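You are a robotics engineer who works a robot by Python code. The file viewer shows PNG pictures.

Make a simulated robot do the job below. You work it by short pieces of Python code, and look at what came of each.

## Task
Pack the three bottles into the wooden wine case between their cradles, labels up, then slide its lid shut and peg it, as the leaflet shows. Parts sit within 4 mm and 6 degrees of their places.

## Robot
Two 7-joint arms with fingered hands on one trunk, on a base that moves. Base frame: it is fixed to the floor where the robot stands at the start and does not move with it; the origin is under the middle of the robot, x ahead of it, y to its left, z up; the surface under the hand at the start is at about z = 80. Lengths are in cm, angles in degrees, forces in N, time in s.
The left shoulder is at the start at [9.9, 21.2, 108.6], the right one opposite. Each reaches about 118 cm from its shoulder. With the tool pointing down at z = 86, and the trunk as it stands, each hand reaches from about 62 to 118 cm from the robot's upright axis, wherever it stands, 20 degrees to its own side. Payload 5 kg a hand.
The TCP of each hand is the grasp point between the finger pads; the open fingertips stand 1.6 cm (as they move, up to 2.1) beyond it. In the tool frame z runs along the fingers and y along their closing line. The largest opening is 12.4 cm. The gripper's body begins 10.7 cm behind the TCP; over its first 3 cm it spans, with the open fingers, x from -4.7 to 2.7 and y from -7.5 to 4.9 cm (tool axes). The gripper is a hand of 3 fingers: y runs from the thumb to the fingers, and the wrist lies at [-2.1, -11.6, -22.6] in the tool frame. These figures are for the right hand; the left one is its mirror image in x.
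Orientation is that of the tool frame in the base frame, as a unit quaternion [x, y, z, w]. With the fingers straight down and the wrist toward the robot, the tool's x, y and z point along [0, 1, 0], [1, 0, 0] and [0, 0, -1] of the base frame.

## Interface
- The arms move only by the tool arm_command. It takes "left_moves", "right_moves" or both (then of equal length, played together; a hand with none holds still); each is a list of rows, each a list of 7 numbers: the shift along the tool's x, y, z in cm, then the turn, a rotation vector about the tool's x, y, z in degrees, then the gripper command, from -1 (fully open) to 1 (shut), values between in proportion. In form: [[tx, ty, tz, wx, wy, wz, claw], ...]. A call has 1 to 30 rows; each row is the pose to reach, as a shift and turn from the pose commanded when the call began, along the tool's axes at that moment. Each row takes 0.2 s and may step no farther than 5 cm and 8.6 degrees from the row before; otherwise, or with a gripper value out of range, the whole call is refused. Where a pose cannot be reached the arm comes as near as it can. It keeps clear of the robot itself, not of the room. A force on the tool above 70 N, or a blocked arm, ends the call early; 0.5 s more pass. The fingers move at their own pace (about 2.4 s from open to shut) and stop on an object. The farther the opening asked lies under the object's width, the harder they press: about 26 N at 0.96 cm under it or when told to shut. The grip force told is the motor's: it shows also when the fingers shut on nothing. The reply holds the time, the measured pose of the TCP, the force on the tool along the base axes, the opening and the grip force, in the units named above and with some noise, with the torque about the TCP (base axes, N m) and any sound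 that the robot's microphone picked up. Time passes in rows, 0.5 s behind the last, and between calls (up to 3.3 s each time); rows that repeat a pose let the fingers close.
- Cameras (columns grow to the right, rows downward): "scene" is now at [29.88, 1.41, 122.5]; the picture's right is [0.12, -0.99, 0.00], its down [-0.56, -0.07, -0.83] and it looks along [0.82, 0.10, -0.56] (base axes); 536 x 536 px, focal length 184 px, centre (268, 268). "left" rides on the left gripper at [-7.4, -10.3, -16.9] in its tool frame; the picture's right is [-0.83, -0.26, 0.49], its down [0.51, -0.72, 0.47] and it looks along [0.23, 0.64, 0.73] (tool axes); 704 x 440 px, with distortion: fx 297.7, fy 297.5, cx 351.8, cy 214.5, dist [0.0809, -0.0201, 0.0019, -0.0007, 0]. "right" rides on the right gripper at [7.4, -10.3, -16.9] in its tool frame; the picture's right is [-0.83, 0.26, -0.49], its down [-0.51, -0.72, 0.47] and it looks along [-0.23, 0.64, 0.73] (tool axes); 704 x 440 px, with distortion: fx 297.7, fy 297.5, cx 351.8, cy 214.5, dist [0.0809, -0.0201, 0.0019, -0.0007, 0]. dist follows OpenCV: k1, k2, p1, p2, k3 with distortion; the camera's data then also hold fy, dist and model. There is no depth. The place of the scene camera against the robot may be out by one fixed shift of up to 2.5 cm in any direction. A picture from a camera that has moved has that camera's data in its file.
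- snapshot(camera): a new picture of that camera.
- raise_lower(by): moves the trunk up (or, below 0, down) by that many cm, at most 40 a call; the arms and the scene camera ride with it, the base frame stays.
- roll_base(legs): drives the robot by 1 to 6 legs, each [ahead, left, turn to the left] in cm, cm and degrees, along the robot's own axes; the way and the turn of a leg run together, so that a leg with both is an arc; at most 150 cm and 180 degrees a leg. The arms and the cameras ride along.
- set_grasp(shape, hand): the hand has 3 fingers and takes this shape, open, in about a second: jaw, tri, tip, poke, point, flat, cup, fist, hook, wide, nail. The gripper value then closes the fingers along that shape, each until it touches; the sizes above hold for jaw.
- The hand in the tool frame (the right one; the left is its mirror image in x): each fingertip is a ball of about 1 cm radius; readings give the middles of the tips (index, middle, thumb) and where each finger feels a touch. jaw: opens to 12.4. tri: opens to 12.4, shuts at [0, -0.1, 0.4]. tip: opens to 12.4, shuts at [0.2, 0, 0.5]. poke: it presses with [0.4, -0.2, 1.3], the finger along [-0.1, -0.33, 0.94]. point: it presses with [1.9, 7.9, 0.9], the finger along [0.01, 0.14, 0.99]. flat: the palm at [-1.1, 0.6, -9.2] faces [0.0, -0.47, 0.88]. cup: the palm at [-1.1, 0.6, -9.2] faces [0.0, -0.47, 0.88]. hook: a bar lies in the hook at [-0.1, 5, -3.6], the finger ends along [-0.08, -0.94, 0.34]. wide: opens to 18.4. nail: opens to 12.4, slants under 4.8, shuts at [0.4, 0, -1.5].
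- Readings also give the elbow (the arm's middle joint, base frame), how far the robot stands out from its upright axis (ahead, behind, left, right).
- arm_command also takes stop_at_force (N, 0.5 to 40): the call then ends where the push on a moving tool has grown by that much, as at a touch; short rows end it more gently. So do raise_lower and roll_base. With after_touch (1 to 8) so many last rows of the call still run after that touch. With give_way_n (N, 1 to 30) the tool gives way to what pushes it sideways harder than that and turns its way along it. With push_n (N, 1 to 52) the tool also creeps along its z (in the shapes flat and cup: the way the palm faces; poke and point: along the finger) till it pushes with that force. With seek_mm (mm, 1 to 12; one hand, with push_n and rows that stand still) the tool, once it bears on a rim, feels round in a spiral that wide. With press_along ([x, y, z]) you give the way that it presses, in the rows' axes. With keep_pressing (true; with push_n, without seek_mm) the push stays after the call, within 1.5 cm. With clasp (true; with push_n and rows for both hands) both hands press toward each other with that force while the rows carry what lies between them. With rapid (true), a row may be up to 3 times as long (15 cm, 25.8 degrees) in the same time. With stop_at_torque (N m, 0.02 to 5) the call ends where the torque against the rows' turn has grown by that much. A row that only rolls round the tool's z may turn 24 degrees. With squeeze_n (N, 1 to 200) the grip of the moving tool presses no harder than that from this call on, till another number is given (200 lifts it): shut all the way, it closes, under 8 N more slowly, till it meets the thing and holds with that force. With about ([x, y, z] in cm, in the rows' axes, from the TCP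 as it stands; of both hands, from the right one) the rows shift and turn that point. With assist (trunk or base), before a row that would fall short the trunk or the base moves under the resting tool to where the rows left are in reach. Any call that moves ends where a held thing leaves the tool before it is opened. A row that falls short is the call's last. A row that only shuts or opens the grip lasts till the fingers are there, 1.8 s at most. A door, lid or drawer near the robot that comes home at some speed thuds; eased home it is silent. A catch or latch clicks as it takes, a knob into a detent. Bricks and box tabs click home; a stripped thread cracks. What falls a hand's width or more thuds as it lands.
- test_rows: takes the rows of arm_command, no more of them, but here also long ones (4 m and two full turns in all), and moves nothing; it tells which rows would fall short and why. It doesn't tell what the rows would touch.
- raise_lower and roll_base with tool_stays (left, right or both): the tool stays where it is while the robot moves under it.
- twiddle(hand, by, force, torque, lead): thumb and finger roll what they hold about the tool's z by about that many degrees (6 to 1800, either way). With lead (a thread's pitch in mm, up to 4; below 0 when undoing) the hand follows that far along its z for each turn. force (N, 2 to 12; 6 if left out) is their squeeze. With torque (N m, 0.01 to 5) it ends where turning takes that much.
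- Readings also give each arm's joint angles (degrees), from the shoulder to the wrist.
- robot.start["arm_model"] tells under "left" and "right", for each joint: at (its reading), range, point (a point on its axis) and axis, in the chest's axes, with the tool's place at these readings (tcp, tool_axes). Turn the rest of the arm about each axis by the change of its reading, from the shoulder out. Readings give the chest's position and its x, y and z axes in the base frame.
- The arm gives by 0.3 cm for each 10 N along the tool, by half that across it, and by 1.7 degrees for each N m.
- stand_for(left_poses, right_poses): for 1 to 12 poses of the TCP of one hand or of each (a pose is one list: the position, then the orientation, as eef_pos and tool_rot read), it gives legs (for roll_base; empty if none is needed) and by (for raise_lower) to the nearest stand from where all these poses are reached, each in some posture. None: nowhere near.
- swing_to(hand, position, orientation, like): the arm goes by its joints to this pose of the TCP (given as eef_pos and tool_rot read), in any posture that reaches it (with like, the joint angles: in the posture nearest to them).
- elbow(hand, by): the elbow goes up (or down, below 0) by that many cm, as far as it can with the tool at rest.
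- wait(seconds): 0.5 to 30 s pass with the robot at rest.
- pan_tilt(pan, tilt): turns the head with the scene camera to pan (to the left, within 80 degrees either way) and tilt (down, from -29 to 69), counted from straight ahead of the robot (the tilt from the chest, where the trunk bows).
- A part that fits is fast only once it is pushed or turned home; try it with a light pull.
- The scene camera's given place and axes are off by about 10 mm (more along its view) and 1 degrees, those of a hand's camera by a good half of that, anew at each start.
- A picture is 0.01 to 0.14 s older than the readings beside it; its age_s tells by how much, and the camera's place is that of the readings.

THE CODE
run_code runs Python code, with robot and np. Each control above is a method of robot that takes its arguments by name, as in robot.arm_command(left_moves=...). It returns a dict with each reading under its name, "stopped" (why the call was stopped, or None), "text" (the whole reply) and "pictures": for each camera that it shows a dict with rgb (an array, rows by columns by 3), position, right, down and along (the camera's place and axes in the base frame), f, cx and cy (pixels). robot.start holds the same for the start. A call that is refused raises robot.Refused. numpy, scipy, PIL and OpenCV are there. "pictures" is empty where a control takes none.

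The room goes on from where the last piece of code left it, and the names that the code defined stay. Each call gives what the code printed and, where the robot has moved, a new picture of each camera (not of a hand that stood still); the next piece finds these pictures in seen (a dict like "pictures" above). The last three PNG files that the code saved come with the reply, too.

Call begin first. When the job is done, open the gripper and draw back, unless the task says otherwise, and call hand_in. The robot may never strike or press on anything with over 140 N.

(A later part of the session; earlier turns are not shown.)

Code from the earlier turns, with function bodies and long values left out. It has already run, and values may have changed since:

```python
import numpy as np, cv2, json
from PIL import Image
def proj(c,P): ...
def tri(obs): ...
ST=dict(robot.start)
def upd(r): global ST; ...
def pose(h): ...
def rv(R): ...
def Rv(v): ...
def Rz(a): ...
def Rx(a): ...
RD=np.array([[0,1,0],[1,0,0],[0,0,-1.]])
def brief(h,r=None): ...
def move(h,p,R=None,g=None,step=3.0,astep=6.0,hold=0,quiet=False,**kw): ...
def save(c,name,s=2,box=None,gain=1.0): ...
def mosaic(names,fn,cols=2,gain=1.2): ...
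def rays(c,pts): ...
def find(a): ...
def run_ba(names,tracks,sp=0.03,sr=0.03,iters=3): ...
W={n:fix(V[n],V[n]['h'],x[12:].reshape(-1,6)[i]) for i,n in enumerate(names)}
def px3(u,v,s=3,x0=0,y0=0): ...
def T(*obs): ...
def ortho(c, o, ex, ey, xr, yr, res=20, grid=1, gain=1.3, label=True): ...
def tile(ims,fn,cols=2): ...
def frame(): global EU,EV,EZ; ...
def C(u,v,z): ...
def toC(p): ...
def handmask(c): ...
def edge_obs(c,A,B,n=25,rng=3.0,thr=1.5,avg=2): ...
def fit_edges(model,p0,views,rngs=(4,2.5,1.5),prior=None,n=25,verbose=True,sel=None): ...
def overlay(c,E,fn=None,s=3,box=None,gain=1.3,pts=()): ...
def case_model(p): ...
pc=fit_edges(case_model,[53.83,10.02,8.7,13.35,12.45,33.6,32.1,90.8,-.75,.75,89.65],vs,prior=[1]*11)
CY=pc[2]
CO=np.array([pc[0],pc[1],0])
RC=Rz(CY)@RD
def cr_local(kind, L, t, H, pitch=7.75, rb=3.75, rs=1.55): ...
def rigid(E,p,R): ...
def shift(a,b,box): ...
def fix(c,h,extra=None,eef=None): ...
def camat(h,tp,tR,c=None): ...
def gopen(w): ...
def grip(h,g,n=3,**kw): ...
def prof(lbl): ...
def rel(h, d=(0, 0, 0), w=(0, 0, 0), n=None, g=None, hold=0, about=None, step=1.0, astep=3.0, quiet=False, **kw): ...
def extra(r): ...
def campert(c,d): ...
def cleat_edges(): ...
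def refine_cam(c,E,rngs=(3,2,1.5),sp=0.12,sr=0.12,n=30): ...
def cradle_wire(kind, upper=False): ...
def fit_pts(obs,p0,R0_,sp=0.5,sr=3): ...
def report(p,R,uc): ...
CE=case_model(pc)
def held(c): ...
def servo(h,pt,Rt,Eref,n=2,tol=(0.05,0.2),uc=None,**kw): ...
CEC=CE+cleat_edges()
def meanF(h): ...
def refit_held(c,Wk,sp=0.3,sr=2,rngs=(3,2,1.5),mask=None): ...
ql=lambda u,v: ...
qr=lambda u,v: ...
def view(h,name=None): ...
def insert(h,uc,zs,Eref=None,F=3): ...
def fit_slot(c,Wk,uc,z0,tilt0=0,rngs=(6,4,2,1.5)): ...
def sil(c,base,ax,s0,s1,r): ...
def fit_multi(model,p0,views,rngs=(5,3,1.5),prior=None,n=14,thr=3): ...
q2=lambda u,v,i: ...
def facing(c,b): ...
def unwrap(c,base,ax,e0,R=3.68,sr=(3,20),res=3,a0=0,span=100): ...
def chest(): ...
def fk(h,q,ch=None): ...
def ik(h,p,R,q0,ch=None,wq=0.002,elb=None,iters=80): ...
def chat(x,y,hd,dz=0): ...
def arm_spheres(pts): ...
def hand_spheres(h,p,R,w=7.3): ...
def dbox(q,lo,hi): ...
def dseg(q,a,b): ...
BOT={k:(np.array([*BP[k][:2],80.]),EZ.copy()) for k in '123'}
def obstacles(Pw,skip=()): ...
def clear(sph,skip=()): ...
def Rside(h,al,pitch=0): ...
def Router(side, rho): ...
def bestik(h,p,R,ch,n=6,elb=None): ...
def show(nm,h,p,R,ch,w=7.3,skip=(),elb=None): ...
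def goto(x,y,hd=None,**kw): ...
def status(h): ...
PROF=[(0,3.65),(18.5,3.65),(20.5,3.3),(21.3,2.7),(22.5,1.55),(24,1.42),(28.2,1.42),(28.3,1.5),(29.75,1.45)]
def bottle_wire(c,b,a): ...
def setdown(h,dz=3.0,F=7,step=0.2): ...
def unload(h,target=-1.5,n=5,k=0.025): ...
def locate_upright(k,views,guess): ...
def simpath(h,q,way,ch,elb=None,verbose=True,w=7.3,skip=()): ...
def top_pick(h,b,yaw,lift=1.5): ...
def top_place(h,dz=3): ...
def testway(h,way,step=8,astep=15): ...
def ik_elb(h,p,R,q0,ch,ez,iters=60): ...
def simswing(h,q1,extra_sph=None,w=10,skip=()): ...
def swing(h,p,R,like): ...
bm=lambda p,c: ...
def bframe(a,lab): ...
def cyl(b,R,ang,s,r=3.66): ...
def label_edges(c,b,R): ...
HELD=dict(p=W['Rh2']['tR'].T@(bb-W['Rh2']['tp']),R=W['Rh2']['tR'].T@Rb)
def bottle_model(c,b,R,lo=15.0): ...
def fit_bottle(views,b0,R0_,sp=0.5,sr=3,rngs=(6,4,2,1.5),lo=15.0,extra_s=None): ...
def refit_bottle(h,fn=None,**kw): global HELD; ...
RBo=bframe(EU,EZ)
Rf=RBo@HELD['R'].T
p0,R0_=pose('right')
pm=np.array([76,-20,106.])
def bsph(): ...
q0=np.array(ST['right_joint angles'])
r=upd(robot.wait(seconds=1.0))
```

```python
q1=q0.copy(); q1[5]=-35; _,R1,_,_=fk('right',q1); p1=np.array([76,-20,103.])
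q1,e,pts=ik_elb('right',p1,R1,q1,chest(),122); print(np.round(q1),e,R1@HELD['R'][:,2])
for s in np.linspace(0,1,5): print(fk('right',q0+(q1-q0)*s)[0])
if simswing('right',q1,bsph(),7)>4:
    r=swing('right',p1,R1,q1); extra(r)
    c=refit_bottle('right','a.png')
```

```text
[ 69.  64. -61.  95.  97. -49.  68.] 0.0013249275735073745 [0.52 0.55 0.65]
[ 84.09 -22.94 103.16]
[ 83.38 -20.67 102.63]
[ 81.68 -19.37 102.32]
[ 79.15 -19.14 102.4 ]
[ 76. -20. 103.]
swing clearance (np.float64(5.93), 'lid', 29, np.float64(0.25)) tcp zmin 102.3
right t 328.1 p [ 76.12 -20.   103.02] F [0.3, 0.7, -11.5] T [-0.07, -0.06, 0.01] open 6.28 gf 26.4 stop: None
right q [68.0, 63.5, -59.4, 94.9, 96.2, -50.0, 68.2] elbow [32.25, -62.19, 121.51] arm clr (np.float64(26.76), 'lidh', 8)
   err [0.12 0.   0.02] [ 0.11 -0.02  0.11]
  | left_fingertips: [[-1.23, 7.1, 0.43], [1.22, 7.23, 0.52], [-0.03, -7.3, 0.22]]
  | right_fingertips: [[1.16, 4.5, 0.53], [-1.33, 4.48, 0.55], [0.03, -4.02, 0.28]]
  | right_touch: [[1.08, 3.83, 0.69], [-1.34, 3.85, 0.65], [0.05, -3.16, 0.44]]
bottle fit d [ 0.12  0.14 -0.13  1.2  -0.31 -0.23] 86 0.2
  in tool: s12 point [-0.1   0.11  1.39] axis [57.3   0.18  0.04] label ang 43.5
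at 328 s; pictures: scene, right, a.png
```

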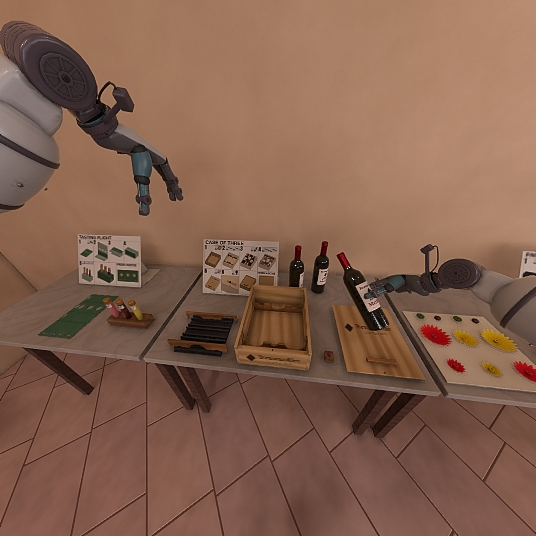

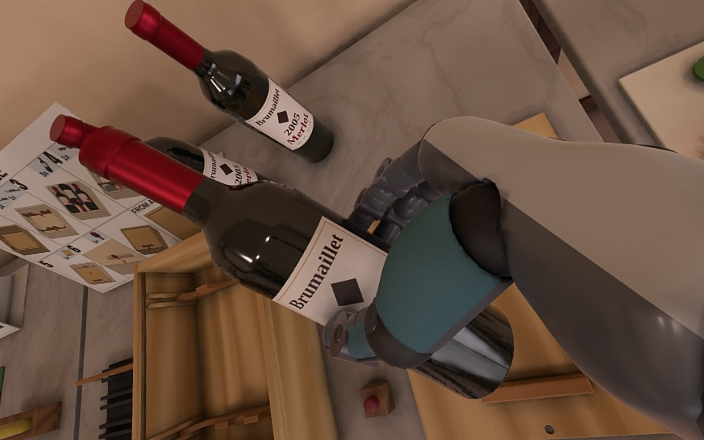

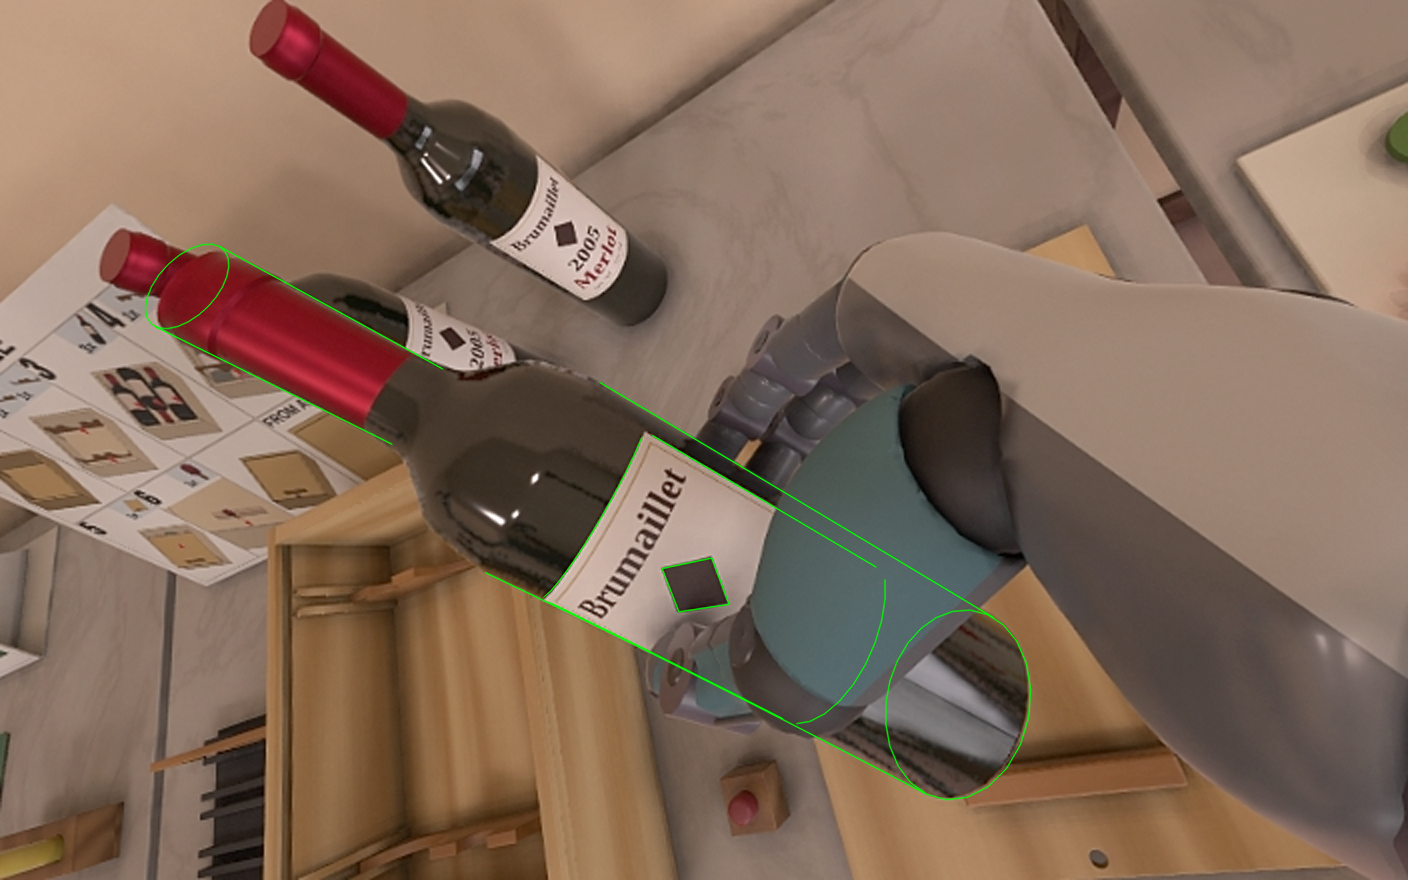

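```python
def com_s(h):
    p,R=pose(h); Tq=np.array(ST[h+'_ft_torque']); r=np.array([Tq[1],-Tq[0]])/12.1*100
    a=R@HELD['R'][:,2]; o=R@(HELD['p']+12*HELD['R'][:,2]); return 12+(r-o[:2])@a[:2]/(a[:2]@a[:2])
print('COM s',com_s('right'))
def tool_for(b,RB): R=RB@HELD['R'].T; return b-R@HELD['p'],R
def simtool(h,way,sph,w=7):
    p0,R0_=pose(h); worst=(99,)
    for p1,R1 in way:
        wv=rv(R0_.T@R1)
        for s in np.linspace(0,1,12):
            p,R=p0+(p1-p0)*s,R0_@Rv(wv*s); worst=min(worst,clear(hand_spheres(h,p,R,w)+[(p+R@a,r) for a,r in sph])+(round(s,2),))
        p0,R0_=p1,R1
    print('tool path clearance',worst); return worst[0]
pt,Rt=tool_for(C(1.5,7.3,100),RBo)
testway('right',[(pt,Rt),(pt-[0,0,15],Rt)]); simpath('right',ST['right_joint angles'],[(pt,Rt),(pt-[0,0,15],Rt)],chest())
if simtool('right',[(pt,Rt)],bsph())>2.5:
    r=move('right',pt,Rt,step=2.2,astep=4.5,hold=1); status('right'); extra(r); print('COM s',com_s('right'))
    c=refit_bottle('right','a.png')
```

```text
COM s 11.277378848882543
7 rows: every row is in reach
right fingertips at the last pose, as now bent (base frame): [[67.8, 15.7, 82.5], [65.4, 15.3, 82.5], [65.7, 21.5, 88.5]]
   q [ 86.  20. -75.  91.  75. -92. 157.] min margin 15 err 0.02 armclr 23.2 ('caseR', 8) elbow [ 51. -31. 120.]
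   q [ 74.  18. -75.  84.  64. -85. 152.] min margin 16 err 0.00 armclr 10.97 ('caseR', 5) elbow [ 48. -30. 112.]
tool path clearance (np.float64(2.62), 'caseR', 20, np.float64(0.55))
right t 333.3 p [ 66.15  18.57 100.89] F [-0.1, 0.0, -11.9] T [-0.05, -0.09, 0.01] open 6.22 gf 26.0 stop: None
   err [-0.12  0.12 -0.19] [-0.14 -0.04 -0.01]
right q [83.8, 19.8, -72.4, 91.0, 72.5, -94.1, 156.9] elbow [50.7, -30.2, 118.89] arm clr (np.float64(23.37), 'caseR', 4)
  | left_fingertips: [[-1.23, 7.1, 0.43], [1.22, 7.23, 0.52], [-0.03, -7.3, 0.22]]
  | right_fingertips: [[1.22, 4.54, 0.48], [-1.24, 4.57, 0.54], [-0.03, -3.82, 0.45]]
  | right_touch: [[1.19, 3.97, 0.65], [-1.19, 4.0, 0.71], [-0.04, -3.13, 0.57]]
COM s 11.425182225973028
bottle fit d [ 0.03 -0.01 -0.16  0.21 -0.63 -1.24] 84 0.17
  in tool: s12 point [-0.08  0.22  1.49] axis [57.28  0.64 -1.29] label ang 43.4
at 333 s; pictures: scene, right, a.png
```

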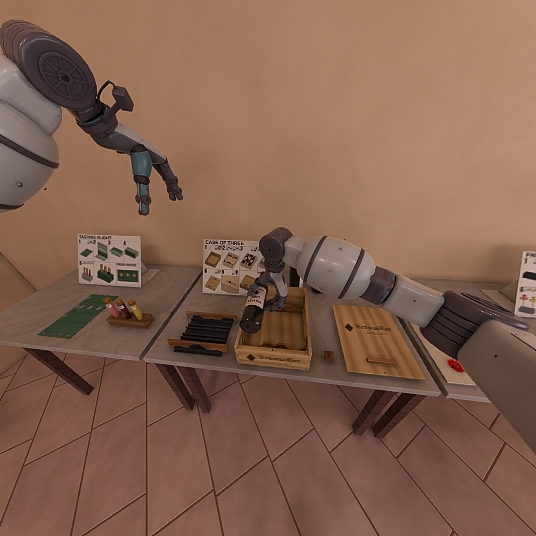

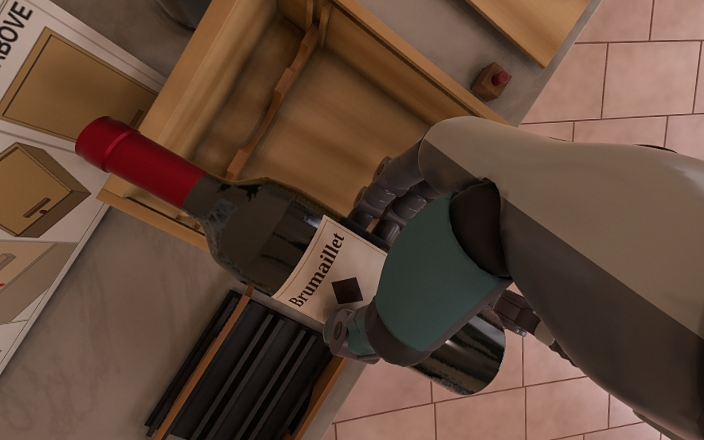

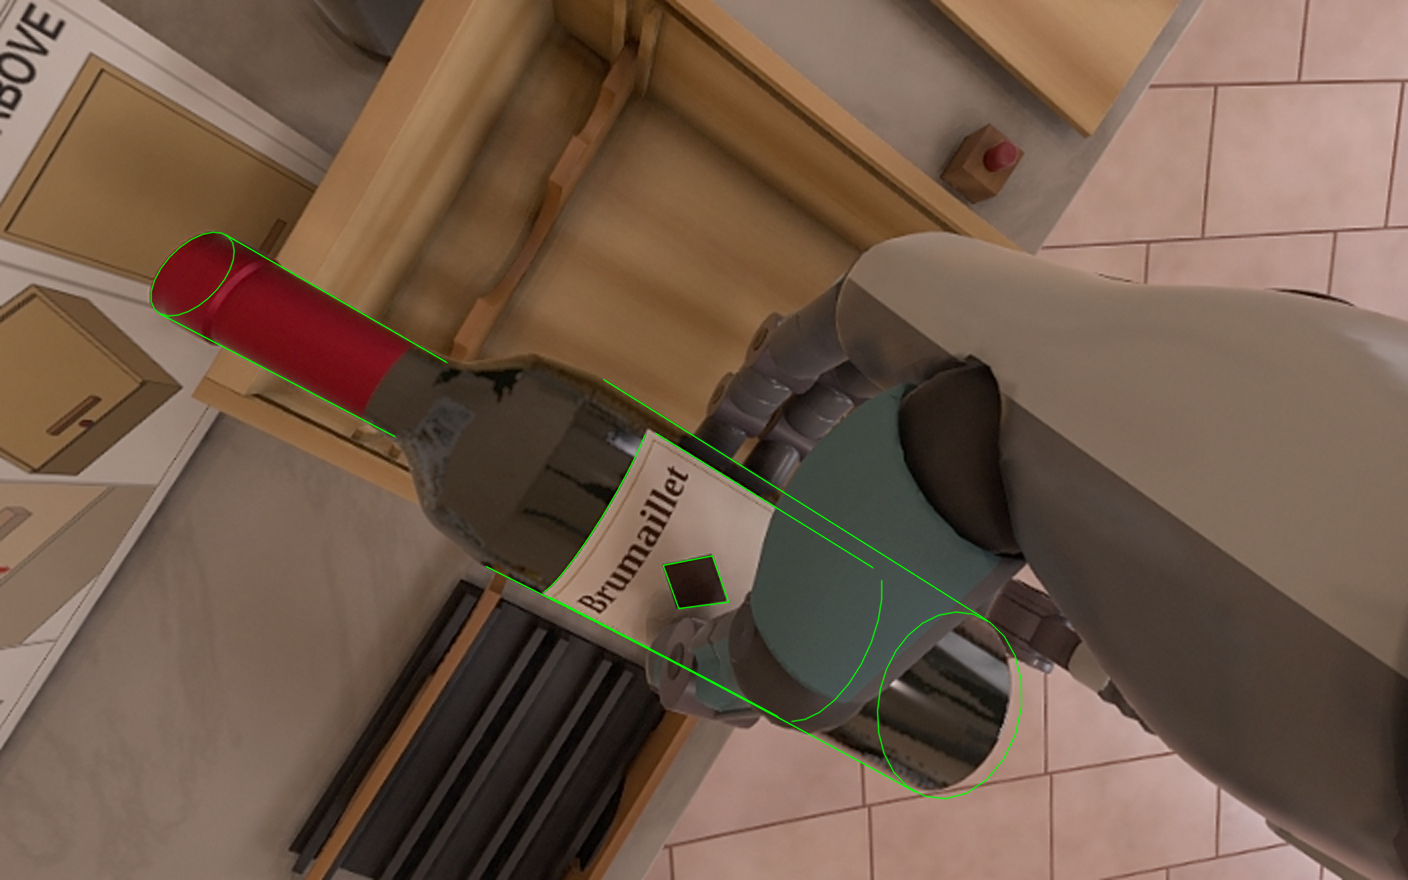

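```python
def bottle_mask(c,b,R,m):
    m=m.copy(); A=np.linspace(0,2*np.pi,16)
    for (s0,r0),(s1,r1) in zip(PROF[:-1],PROF[1:]):
        Pp=np.vstack([b+s*R[:,2]+(r+.3)*(np.cos(A)[:,None]*R[:,0]+np.sin(A)[:,None]*R[:,1]) for s,r in((s0,r0),(s1,r1))])
        cv2.fillConvexPoly(m,cv2.convexHull(np.round(proj(c,Pp)).astype(np.int32)),0)
    return m
def bstate(h,fn=None,Eref=None):
    c=refit_bottle(h,rngs=(3,2,1.5),sp=0.2,sr=1.5)
    c2=dict(c); c2['mask']=bottle_mask(c,*held(c),c['mask']); c2=refine_cam(c2,Eref or CE,rngs=(2.5,1.5),sp=0.08,sr=0.08)
    b,R=held(c2); print('  base',toC(b),'tip',toC(b+29.75*R[:,2]),'label roll %.1f'%np.degrees(np.arctan2(R[:,0]@EV,R[:,0]@EZ)))
    if fn: overlay(c2,bottle_wire(c2,b,R[:,2])+label_edges(c2,b,R)+CE,fn,2)
    return c2
def bmove(h,c,bt,RBt,**kw):
    b,R=held(c); m=b+12*R[:,2]; mt=bt+12*RBt[:,2]
    kw.setdefault('step',1.0); kw.setdefault('astep',1.5)
    r=rel(h,mt-m,rv(RBt@R.T),about=m+(pose(h)[0]-c['tp']),**kw); return r
c=bstate('right')
r=bmove('right',c,C(1.5,7.5,95.3),RBo,step=1.2,hold=1); c=bstate('right')
r=bmove('right',c,C(1.5,7.6,90.5),RBo,step=0.6,stop_at_force=4,hold=1); c=bstate('right')
if not r['stopped']:
    r=bmove('right',c,C(1.5,7.8,87.2),RBo,step=0.5,stop_at_force=4,hold=1); c=bstate('right','a.png'); status('right'); extra(r)
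```

```text
bottle fit d [ 0.    0.   -0.01  0.01 -0.04 -0.01] 84 0.16
  in tool: s12 point [-0.07  0.22  1.5 ] axis [57.28  0.61 -1.32] label ang 43.4
cam refine [-0.02 -0.06 -0.04 -0.04  0.02 -0.02] 71 med 0.14
  base [ 1.39  7.55 99.46] tip [31.13  6.9  99.8 ] label roll 0.1
right t 334.6 p [66.5  18.87 96.61] F [0.2, 0.3, -11.7] T [-0.1, -0.11, -0.02] open 6.22 gf 26.5 stop: None
bottle fit d [-0.06  0.04 -0.05  0.49  0.59  0.1 ] 86 0.18
  in tool: s12 point [-0.13  0.23  1.57] axis [57.28  0.9  -0.88] label ang 42.8
cam refine [-0.1  -0.03  0.07 -0.03  0.05  0.01] 49 med 0.11
  base [ 1.56  7.67 95.49] tip [31.31  7.65 95.34] label roll -0.6
right t 337.0 p [66.33 18.8  91.72] F [0.6, -0.2, -12.0] T [-0.08, -0.12, -0.04] open 6.24 gf 26.2 stop: None
bottle fit d [ 0.08  0.04 -0.02  0.51 -1.32 -0.27] 85 0.15
  in tool: s12 point [-0.04  0.22  1.6 ] axis [57.26  0.15 -2.08] label ang 42.5
cam refine [ 0.03 -0.08 -0.09 -0.02 -0.03  0.  ] 90 med 0.19
  base [ 1.66  7.63 90.09] tip [31.4   7.48 90.72] label roll -0.5
right t 338.6 p [66.14 18.85 90.25] F [-0.6, -0.6, 0.0] T [0.0, -0.02, 0.02] open 2.89 gf 26.2 stop: stopped in row 5 (right hand): the force on the tool changed by as much as was asked; the commanded pose now lies on the row's line, as far along as the tool got
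bottle fit d [0.15 0.11 0.14 0.9  0.6  0.4 ] 28 0.35
  in tool: s12 point [0.12 0.07 1.55] axis [57.28  0.17 -1.48] label ang 41.5
cam refine [ 0.02  0.08  0.05  0.02 -0.   -0.  ] 19 med 0.19
  base [ 1.63  7.8  89.17] tip [31.38  7.88 89.21] label roll -1.2
right q [78.2, 18.3, -76.2, 85.2, 68.0, -87.7, 152.3] elbow [49.36, -29.22, 114.7] arm clr (np.float64(14.92), 'caseR', 5)
  | left_fingertips: [[-1.23, 7.1, 0.43], [1.22, 7.23, 0.52], [-0.03, -7.3, 0.22]]
  | right_fingertips: [[1.07, 1.83, 0.25], [-1.34, 1.69, -0.05], [0.29, -0.12, -0.49]]
  | stopped in row 5 (right hand): the force on the tool changed by as much as was asked; the commanded pose now lies on the row's line, as far along as the tool got
at 339 s; pictures: scene, right, a.png
```

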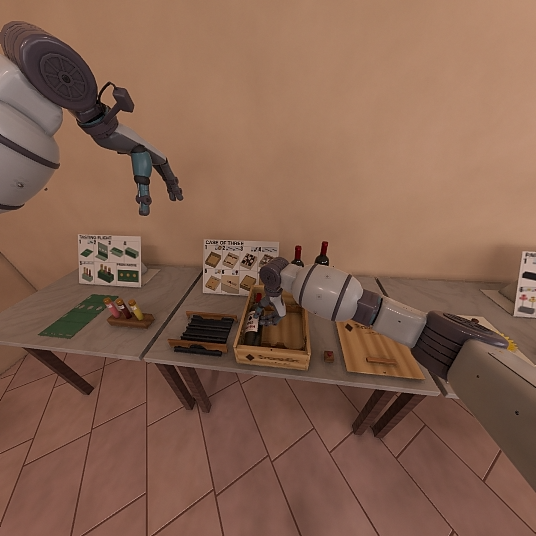

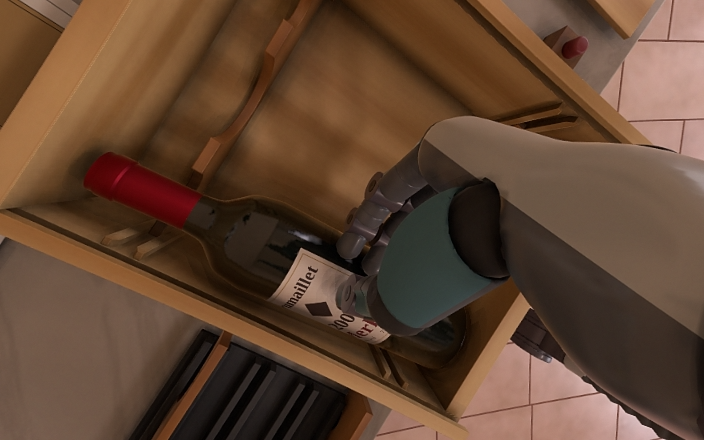

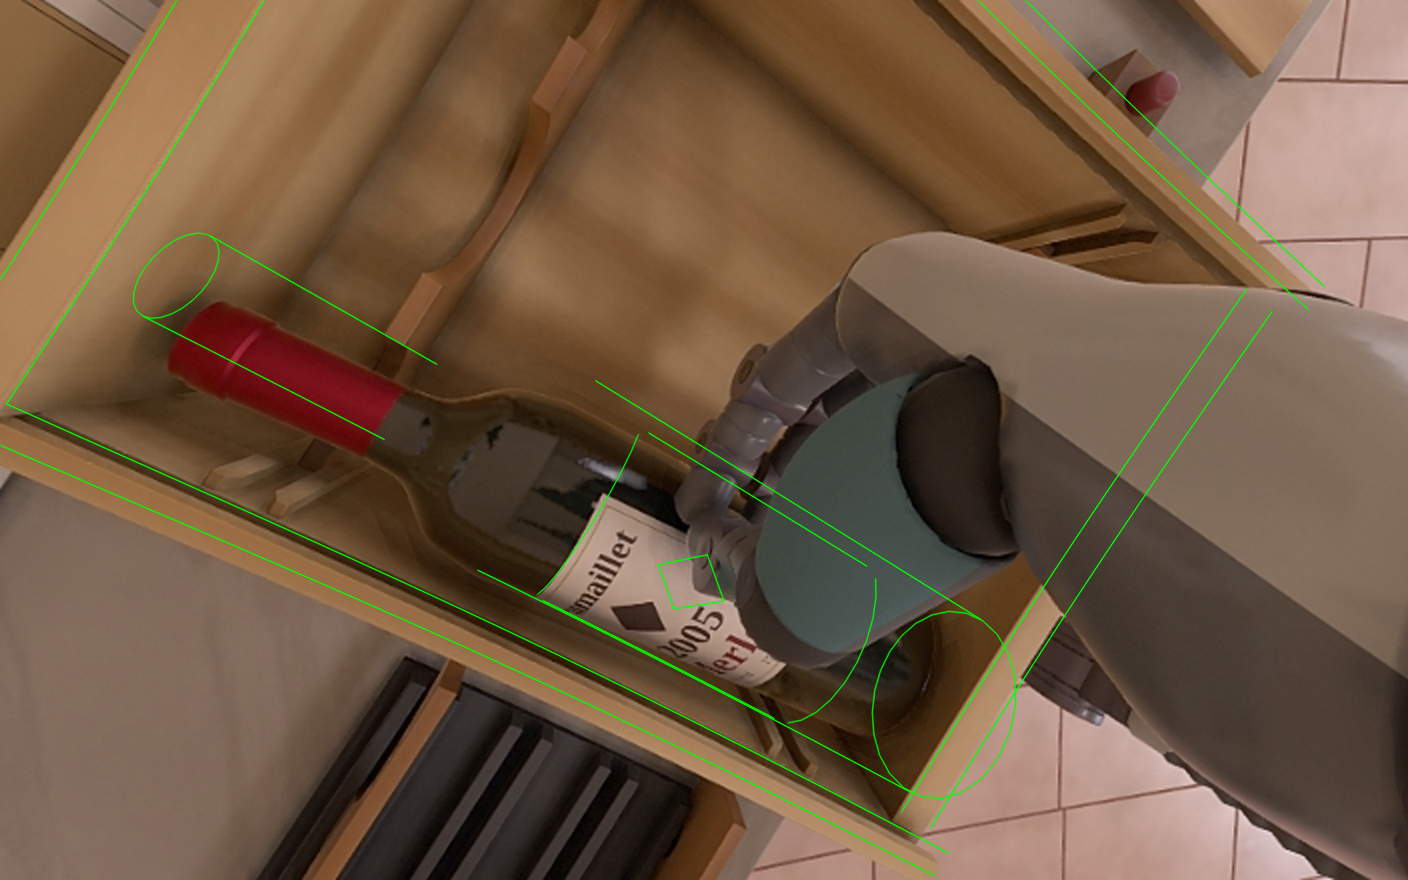

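```python
print([l for l in r['text'].split('\n') if 'sound' in l or 'heard' in l])
r=upd(robot.wait(seconds=0.5)); extra(r)
view('right','Ri0')
Rr=pose('right')[1]
r=rel('right',-8*Rr[:,2]+[0,0,3],step=1.5,g=gopen(5),hold=3)
c=view('right','Ri1')
move('right',C(8,-8,104),Rz(CY-40)@RD,hold=3,g=-1); status('right'); c2=view('right','Ri2')
overlay(c,CE,'a.png',2); _=overlay(c2,CE,'b.png',2)
```

```text
[]
  | left_mean force: [0.77, -0.24, -0.1]
  | left_fingertips: [[-1.23, 7.1, 0.43], [1.22, 7.23, 0.52], [-0.03, -7.3, 0.22]]
  | right_mean force: [1.05, -3.27, 1.41]
  | right_fingertips: [[1.29, 0.95, 0.65], [-1.24, 0.81, 0.58], [0.02, -0.74, 0.41]]
  | right_touch: [[1.56, 1.14, 1.7], -, -]
right t 343.0 p [67.17 13.38 99.1 ] F [-0.5, 0.3, -0.3] T [0.03, 0.01, -0.01] open 4.75 gf 0.0 stop: None
right t 346.0 p [ 63.1    3.45 104.05] F [-1.1, -0.2, 0.4] T [-0.01, -0.02, 0.01] open 11.75 gf 0.2 stop: None
   err [0.17 0.1  0.05] [-0.1  -0.06  0.09]
right q [104.1, 27.5, -99.3, 113.1, 55.7, -103.5, 124.8] elbow [52.24, -36.06, 133.41] arm clr (np.float64(27.36), 'caseR', 8)
at 347 s; pictures: scene, right, a.png, b.png
```

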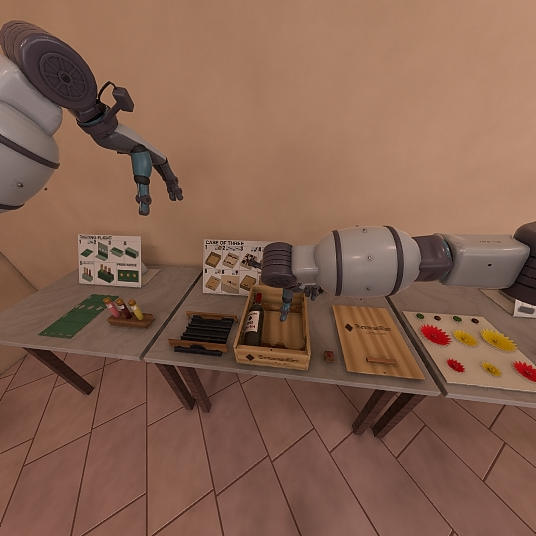

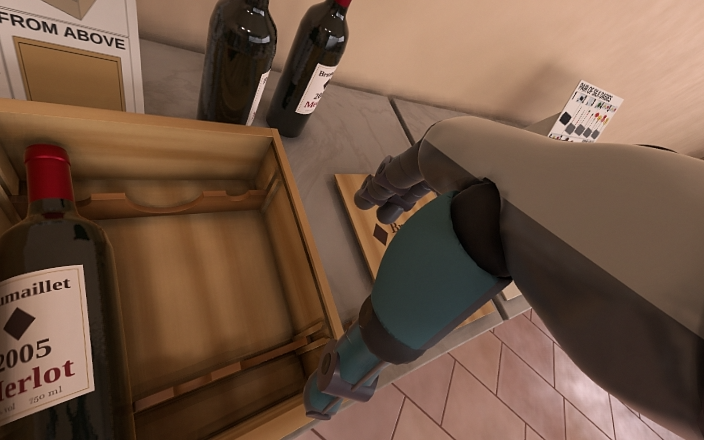

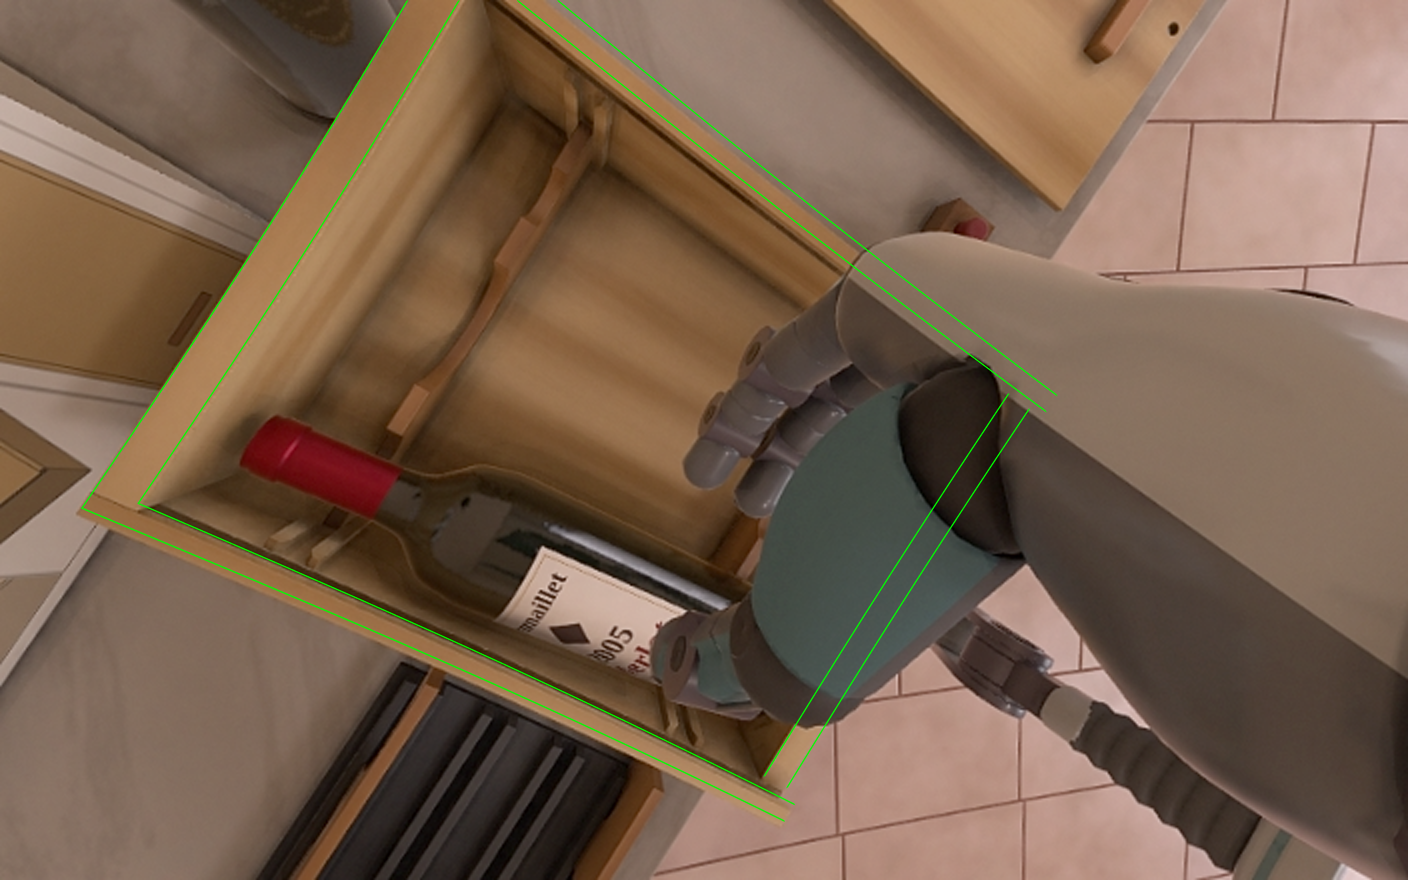

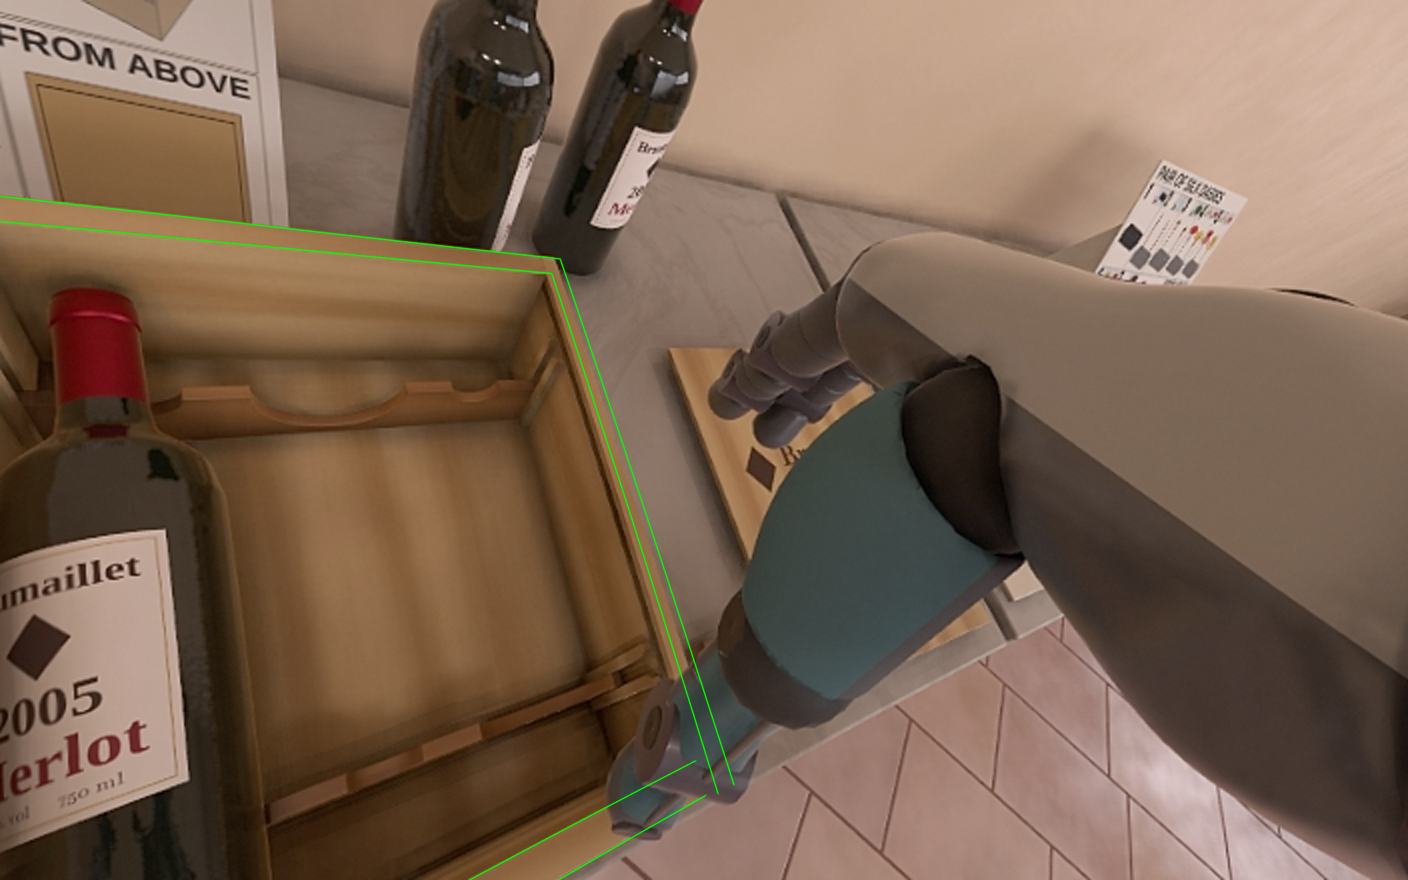

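```python
move('right',C(4,-14,104),RC,hold=3); c3=view('right','Ri3')
def refit_case(views,rngs=(10,6,3,1.5),init=None):
    global pc,CY,CO,CE,CEC,RC,RBo
    p0=pc[:3] if init is None else init
    p=fit_edges(lambda q:case_model(np.r_[q,pc[3:]]),p0,views,rngs,prior=[1,1,2],verbose=True)
    pc=np.r_[p,pc[3:]]; CY=pc[2]; CO=np.array([pc[0],pc[1],0]); frame(); CE=case_model(pc); CEC=CE+cleat_edges(); RC=Rz(CY)@RD; RBo=bframe(EU,EZ)
pc0=pc.copy()
refit_case([W['Ri1'],W['Ri2'],W['Ri3']],rngs=(5,3,1.5),init=pc[:3]+[-.05,.55,-.5])
vs=[refine_cam(W[n],CE) for n in('Ri1','Ri2','Ri3')]
def lying(views,b0,RB0,roll0=0,fn=None):
    R0r=Rv(-roll0*np.cross(EZ,EV)*-1*-1)@RB0 if False else Rv(-roll0*EU)@RB0
    b,R=fit_bottle(views,b0,R0r,sp=0.4,sr=5,lo=3)
    print('  base',toC(b),'tip',toC(b+29.75*R[:,2]),'label roll (toward left) %.1f'%np.degrees(np.arctan2(R[:,0]@EV,R[:,0]@EZ))); return b,R
c=vs[2]; Image.fromarray(unwrap(c,C(1.5,8,85.2),EU,EZ,a0=0)).save('b.png')
_=overlay(c,CE+bottle_wire(c,C(1.5,8,85.2),EU),'a.png',2)
```

```text
right t 350.7 p [ 59.79  -3.23 104.07] F [-0.6, 0.1, 0.3] T [0.0, 0.01, 0.03] open 11.75 gf 0.1 stop: None
   err [-0.09 -0.04  0.07] [ 0.01 -0.16  0.03]
5 353 med 0.38 [53.72 10.49  8.56]
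3 351 med 0.33 [53.72 10.49  8.58]
1.5 370 med 0.29 [53.72 10.48  8.56]
cam refine [ 0.01  0.04 -0.04  0.01  0.01 -0.01] 120 med 0.15
cam refine [-0.04 -0.02  0.01  0.01  0.01 -0.07] 109 med 0.13
cam refine [-0.01 -0.01  0.02  0.03 -0.02 -0.08] 214 med 0.1
at 351 s; pictures: scene, right, b.png, a.png
```

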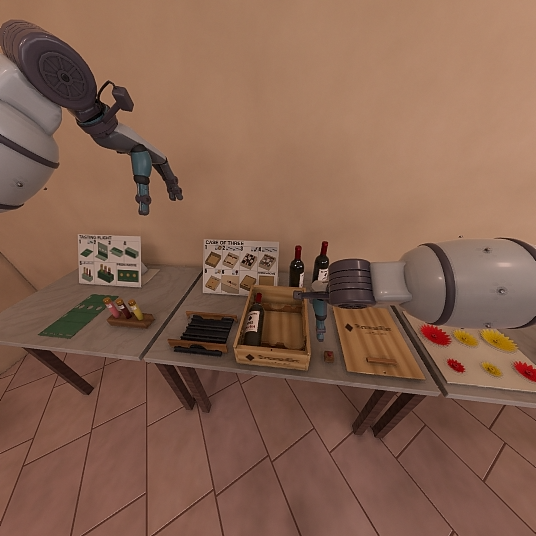

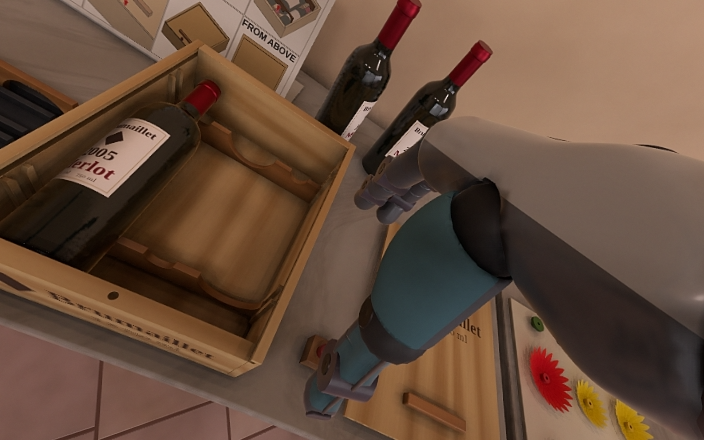

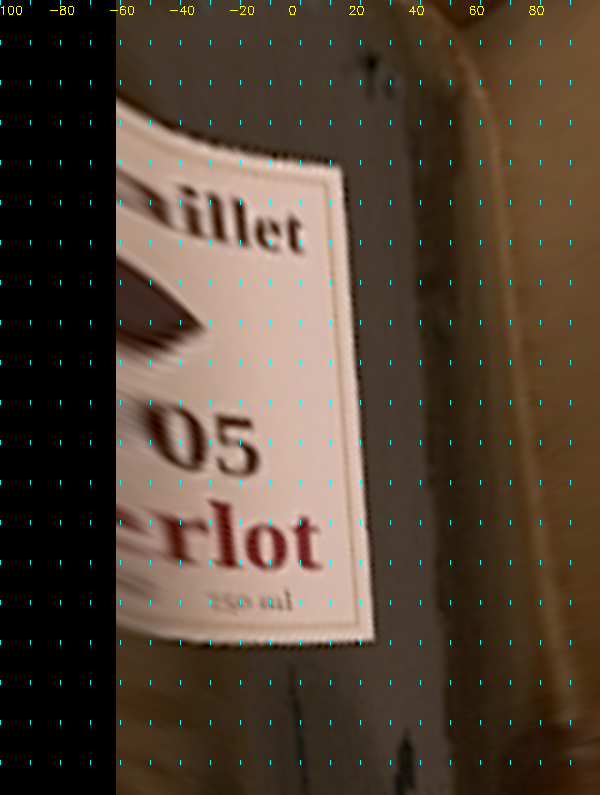

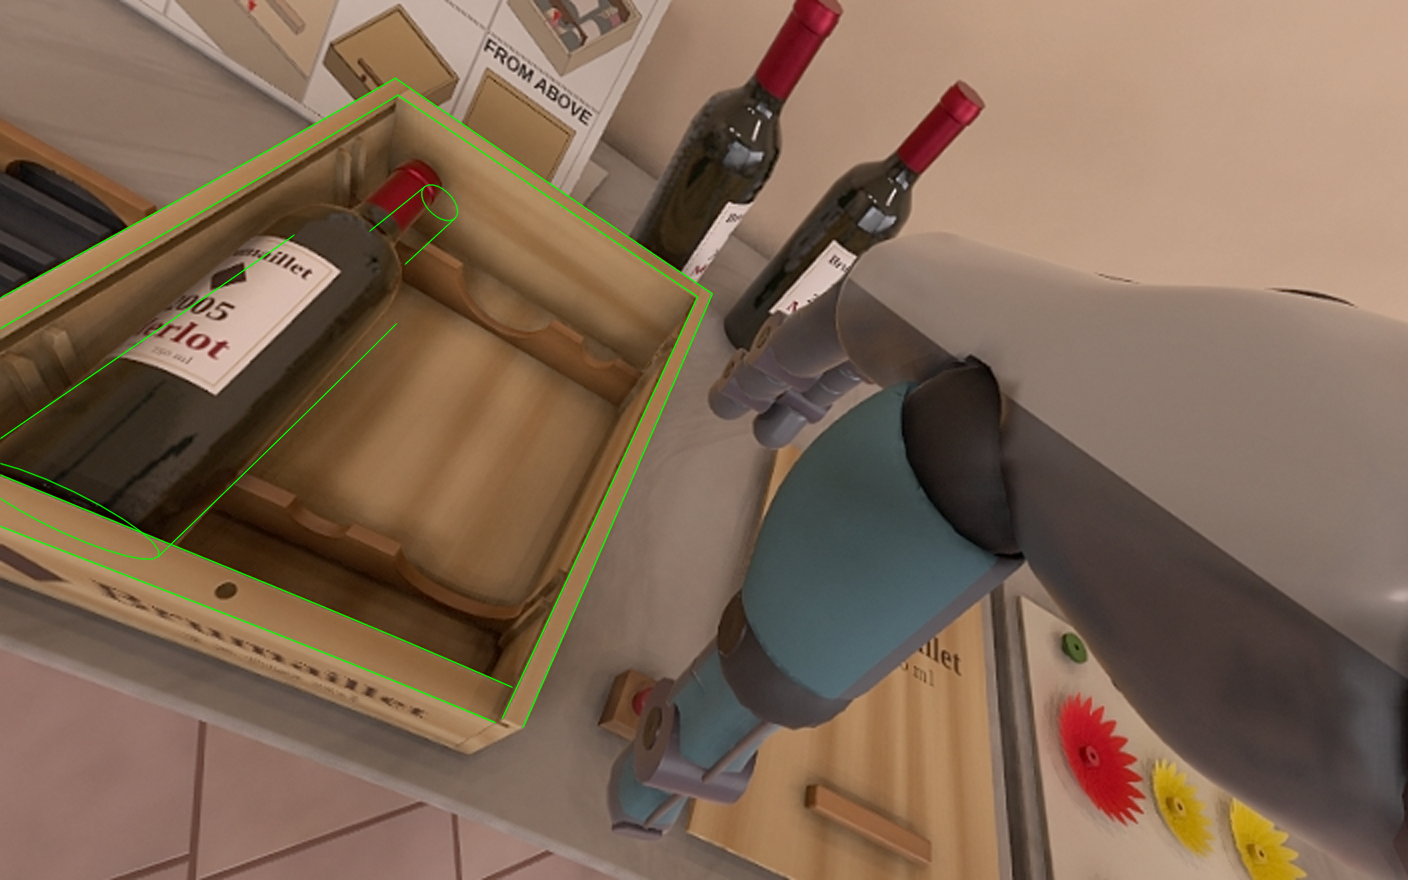

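```python
o=[(vs[0],*px3(571,634,2)),(vs[1],*px3(38,647,2)),(vs[2],*px3(229,275,2))]
Xd,e=tri(o); print('diamond',toC(Xd),e)
Xt,e=tri([(vs[0],*px3(262,442,2)),(vs[1],*px3(95,303,2)),(vs[2],*px3(420,172,2))]); print('tip',toC(Xt),e)
b0=C(1.6,8,85.0); a=Xt-b0; a/=np.linalg.norm(a); lab=Xd-b0
b,R=fit_bottle(vs,Xt-29.5*a,bframe(a,lab),sp=0.5,sr=5,lo=3)
def brep(b,R): print('  base',toC(b),'tip',toC(b+29.75*R[:,2]),'at cradles',toC(b+4.4*R[:,2]),toC(b+25.3*R[:,2]),'label roll (toward left) %.1f'%np.degrees(np.arctan2(R[:,0]@EV,R[:,0]@EZ)))
brep(b,R); B3=(b,R)
Wl=cradle_wire('SLS'); Wf=cradle_wire('LSL')
def cradles(): return rigid(Wl,C(26.8,0,85.2),Rz(CY))+rigid(Wf,C(5.93,0,85.2),Rz(CY))
overlay(vs[0],bottle_wire(vs[0],b,R[:,2])+label_edges(vs[0],b,R)+cradles(),'a.png',4,(90,130,420,400)); _=overlay(vs[1],bottle_wire(vs[1],b,R[:,2])+label_edges(vs[1],b,R)+cradles(),'b.png',4,(0,100,340,440))
```

```text
diamond [13.93 10.35 88.86] [[-0.1, 0.3], [0.4, -0.6], [-0.1, 0.3]]
tip [30.72  9.31 87.27] [[-0.2, 1.3], [-1.2, -0.2], [1.3, 0.9]]
bottle fit d [-0.06  0.04 -0.37  0.88  1.85  0.41] 244 0.25
  base [ 1.26  7.96 84.95] tip [30.93  9.48 86.41] at cradles [ 5.65  8.19 85.16] [26.5   9.25 86.19] label roll (toward left) 30.5
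at 351 s; pictures: a.png, b.png
```

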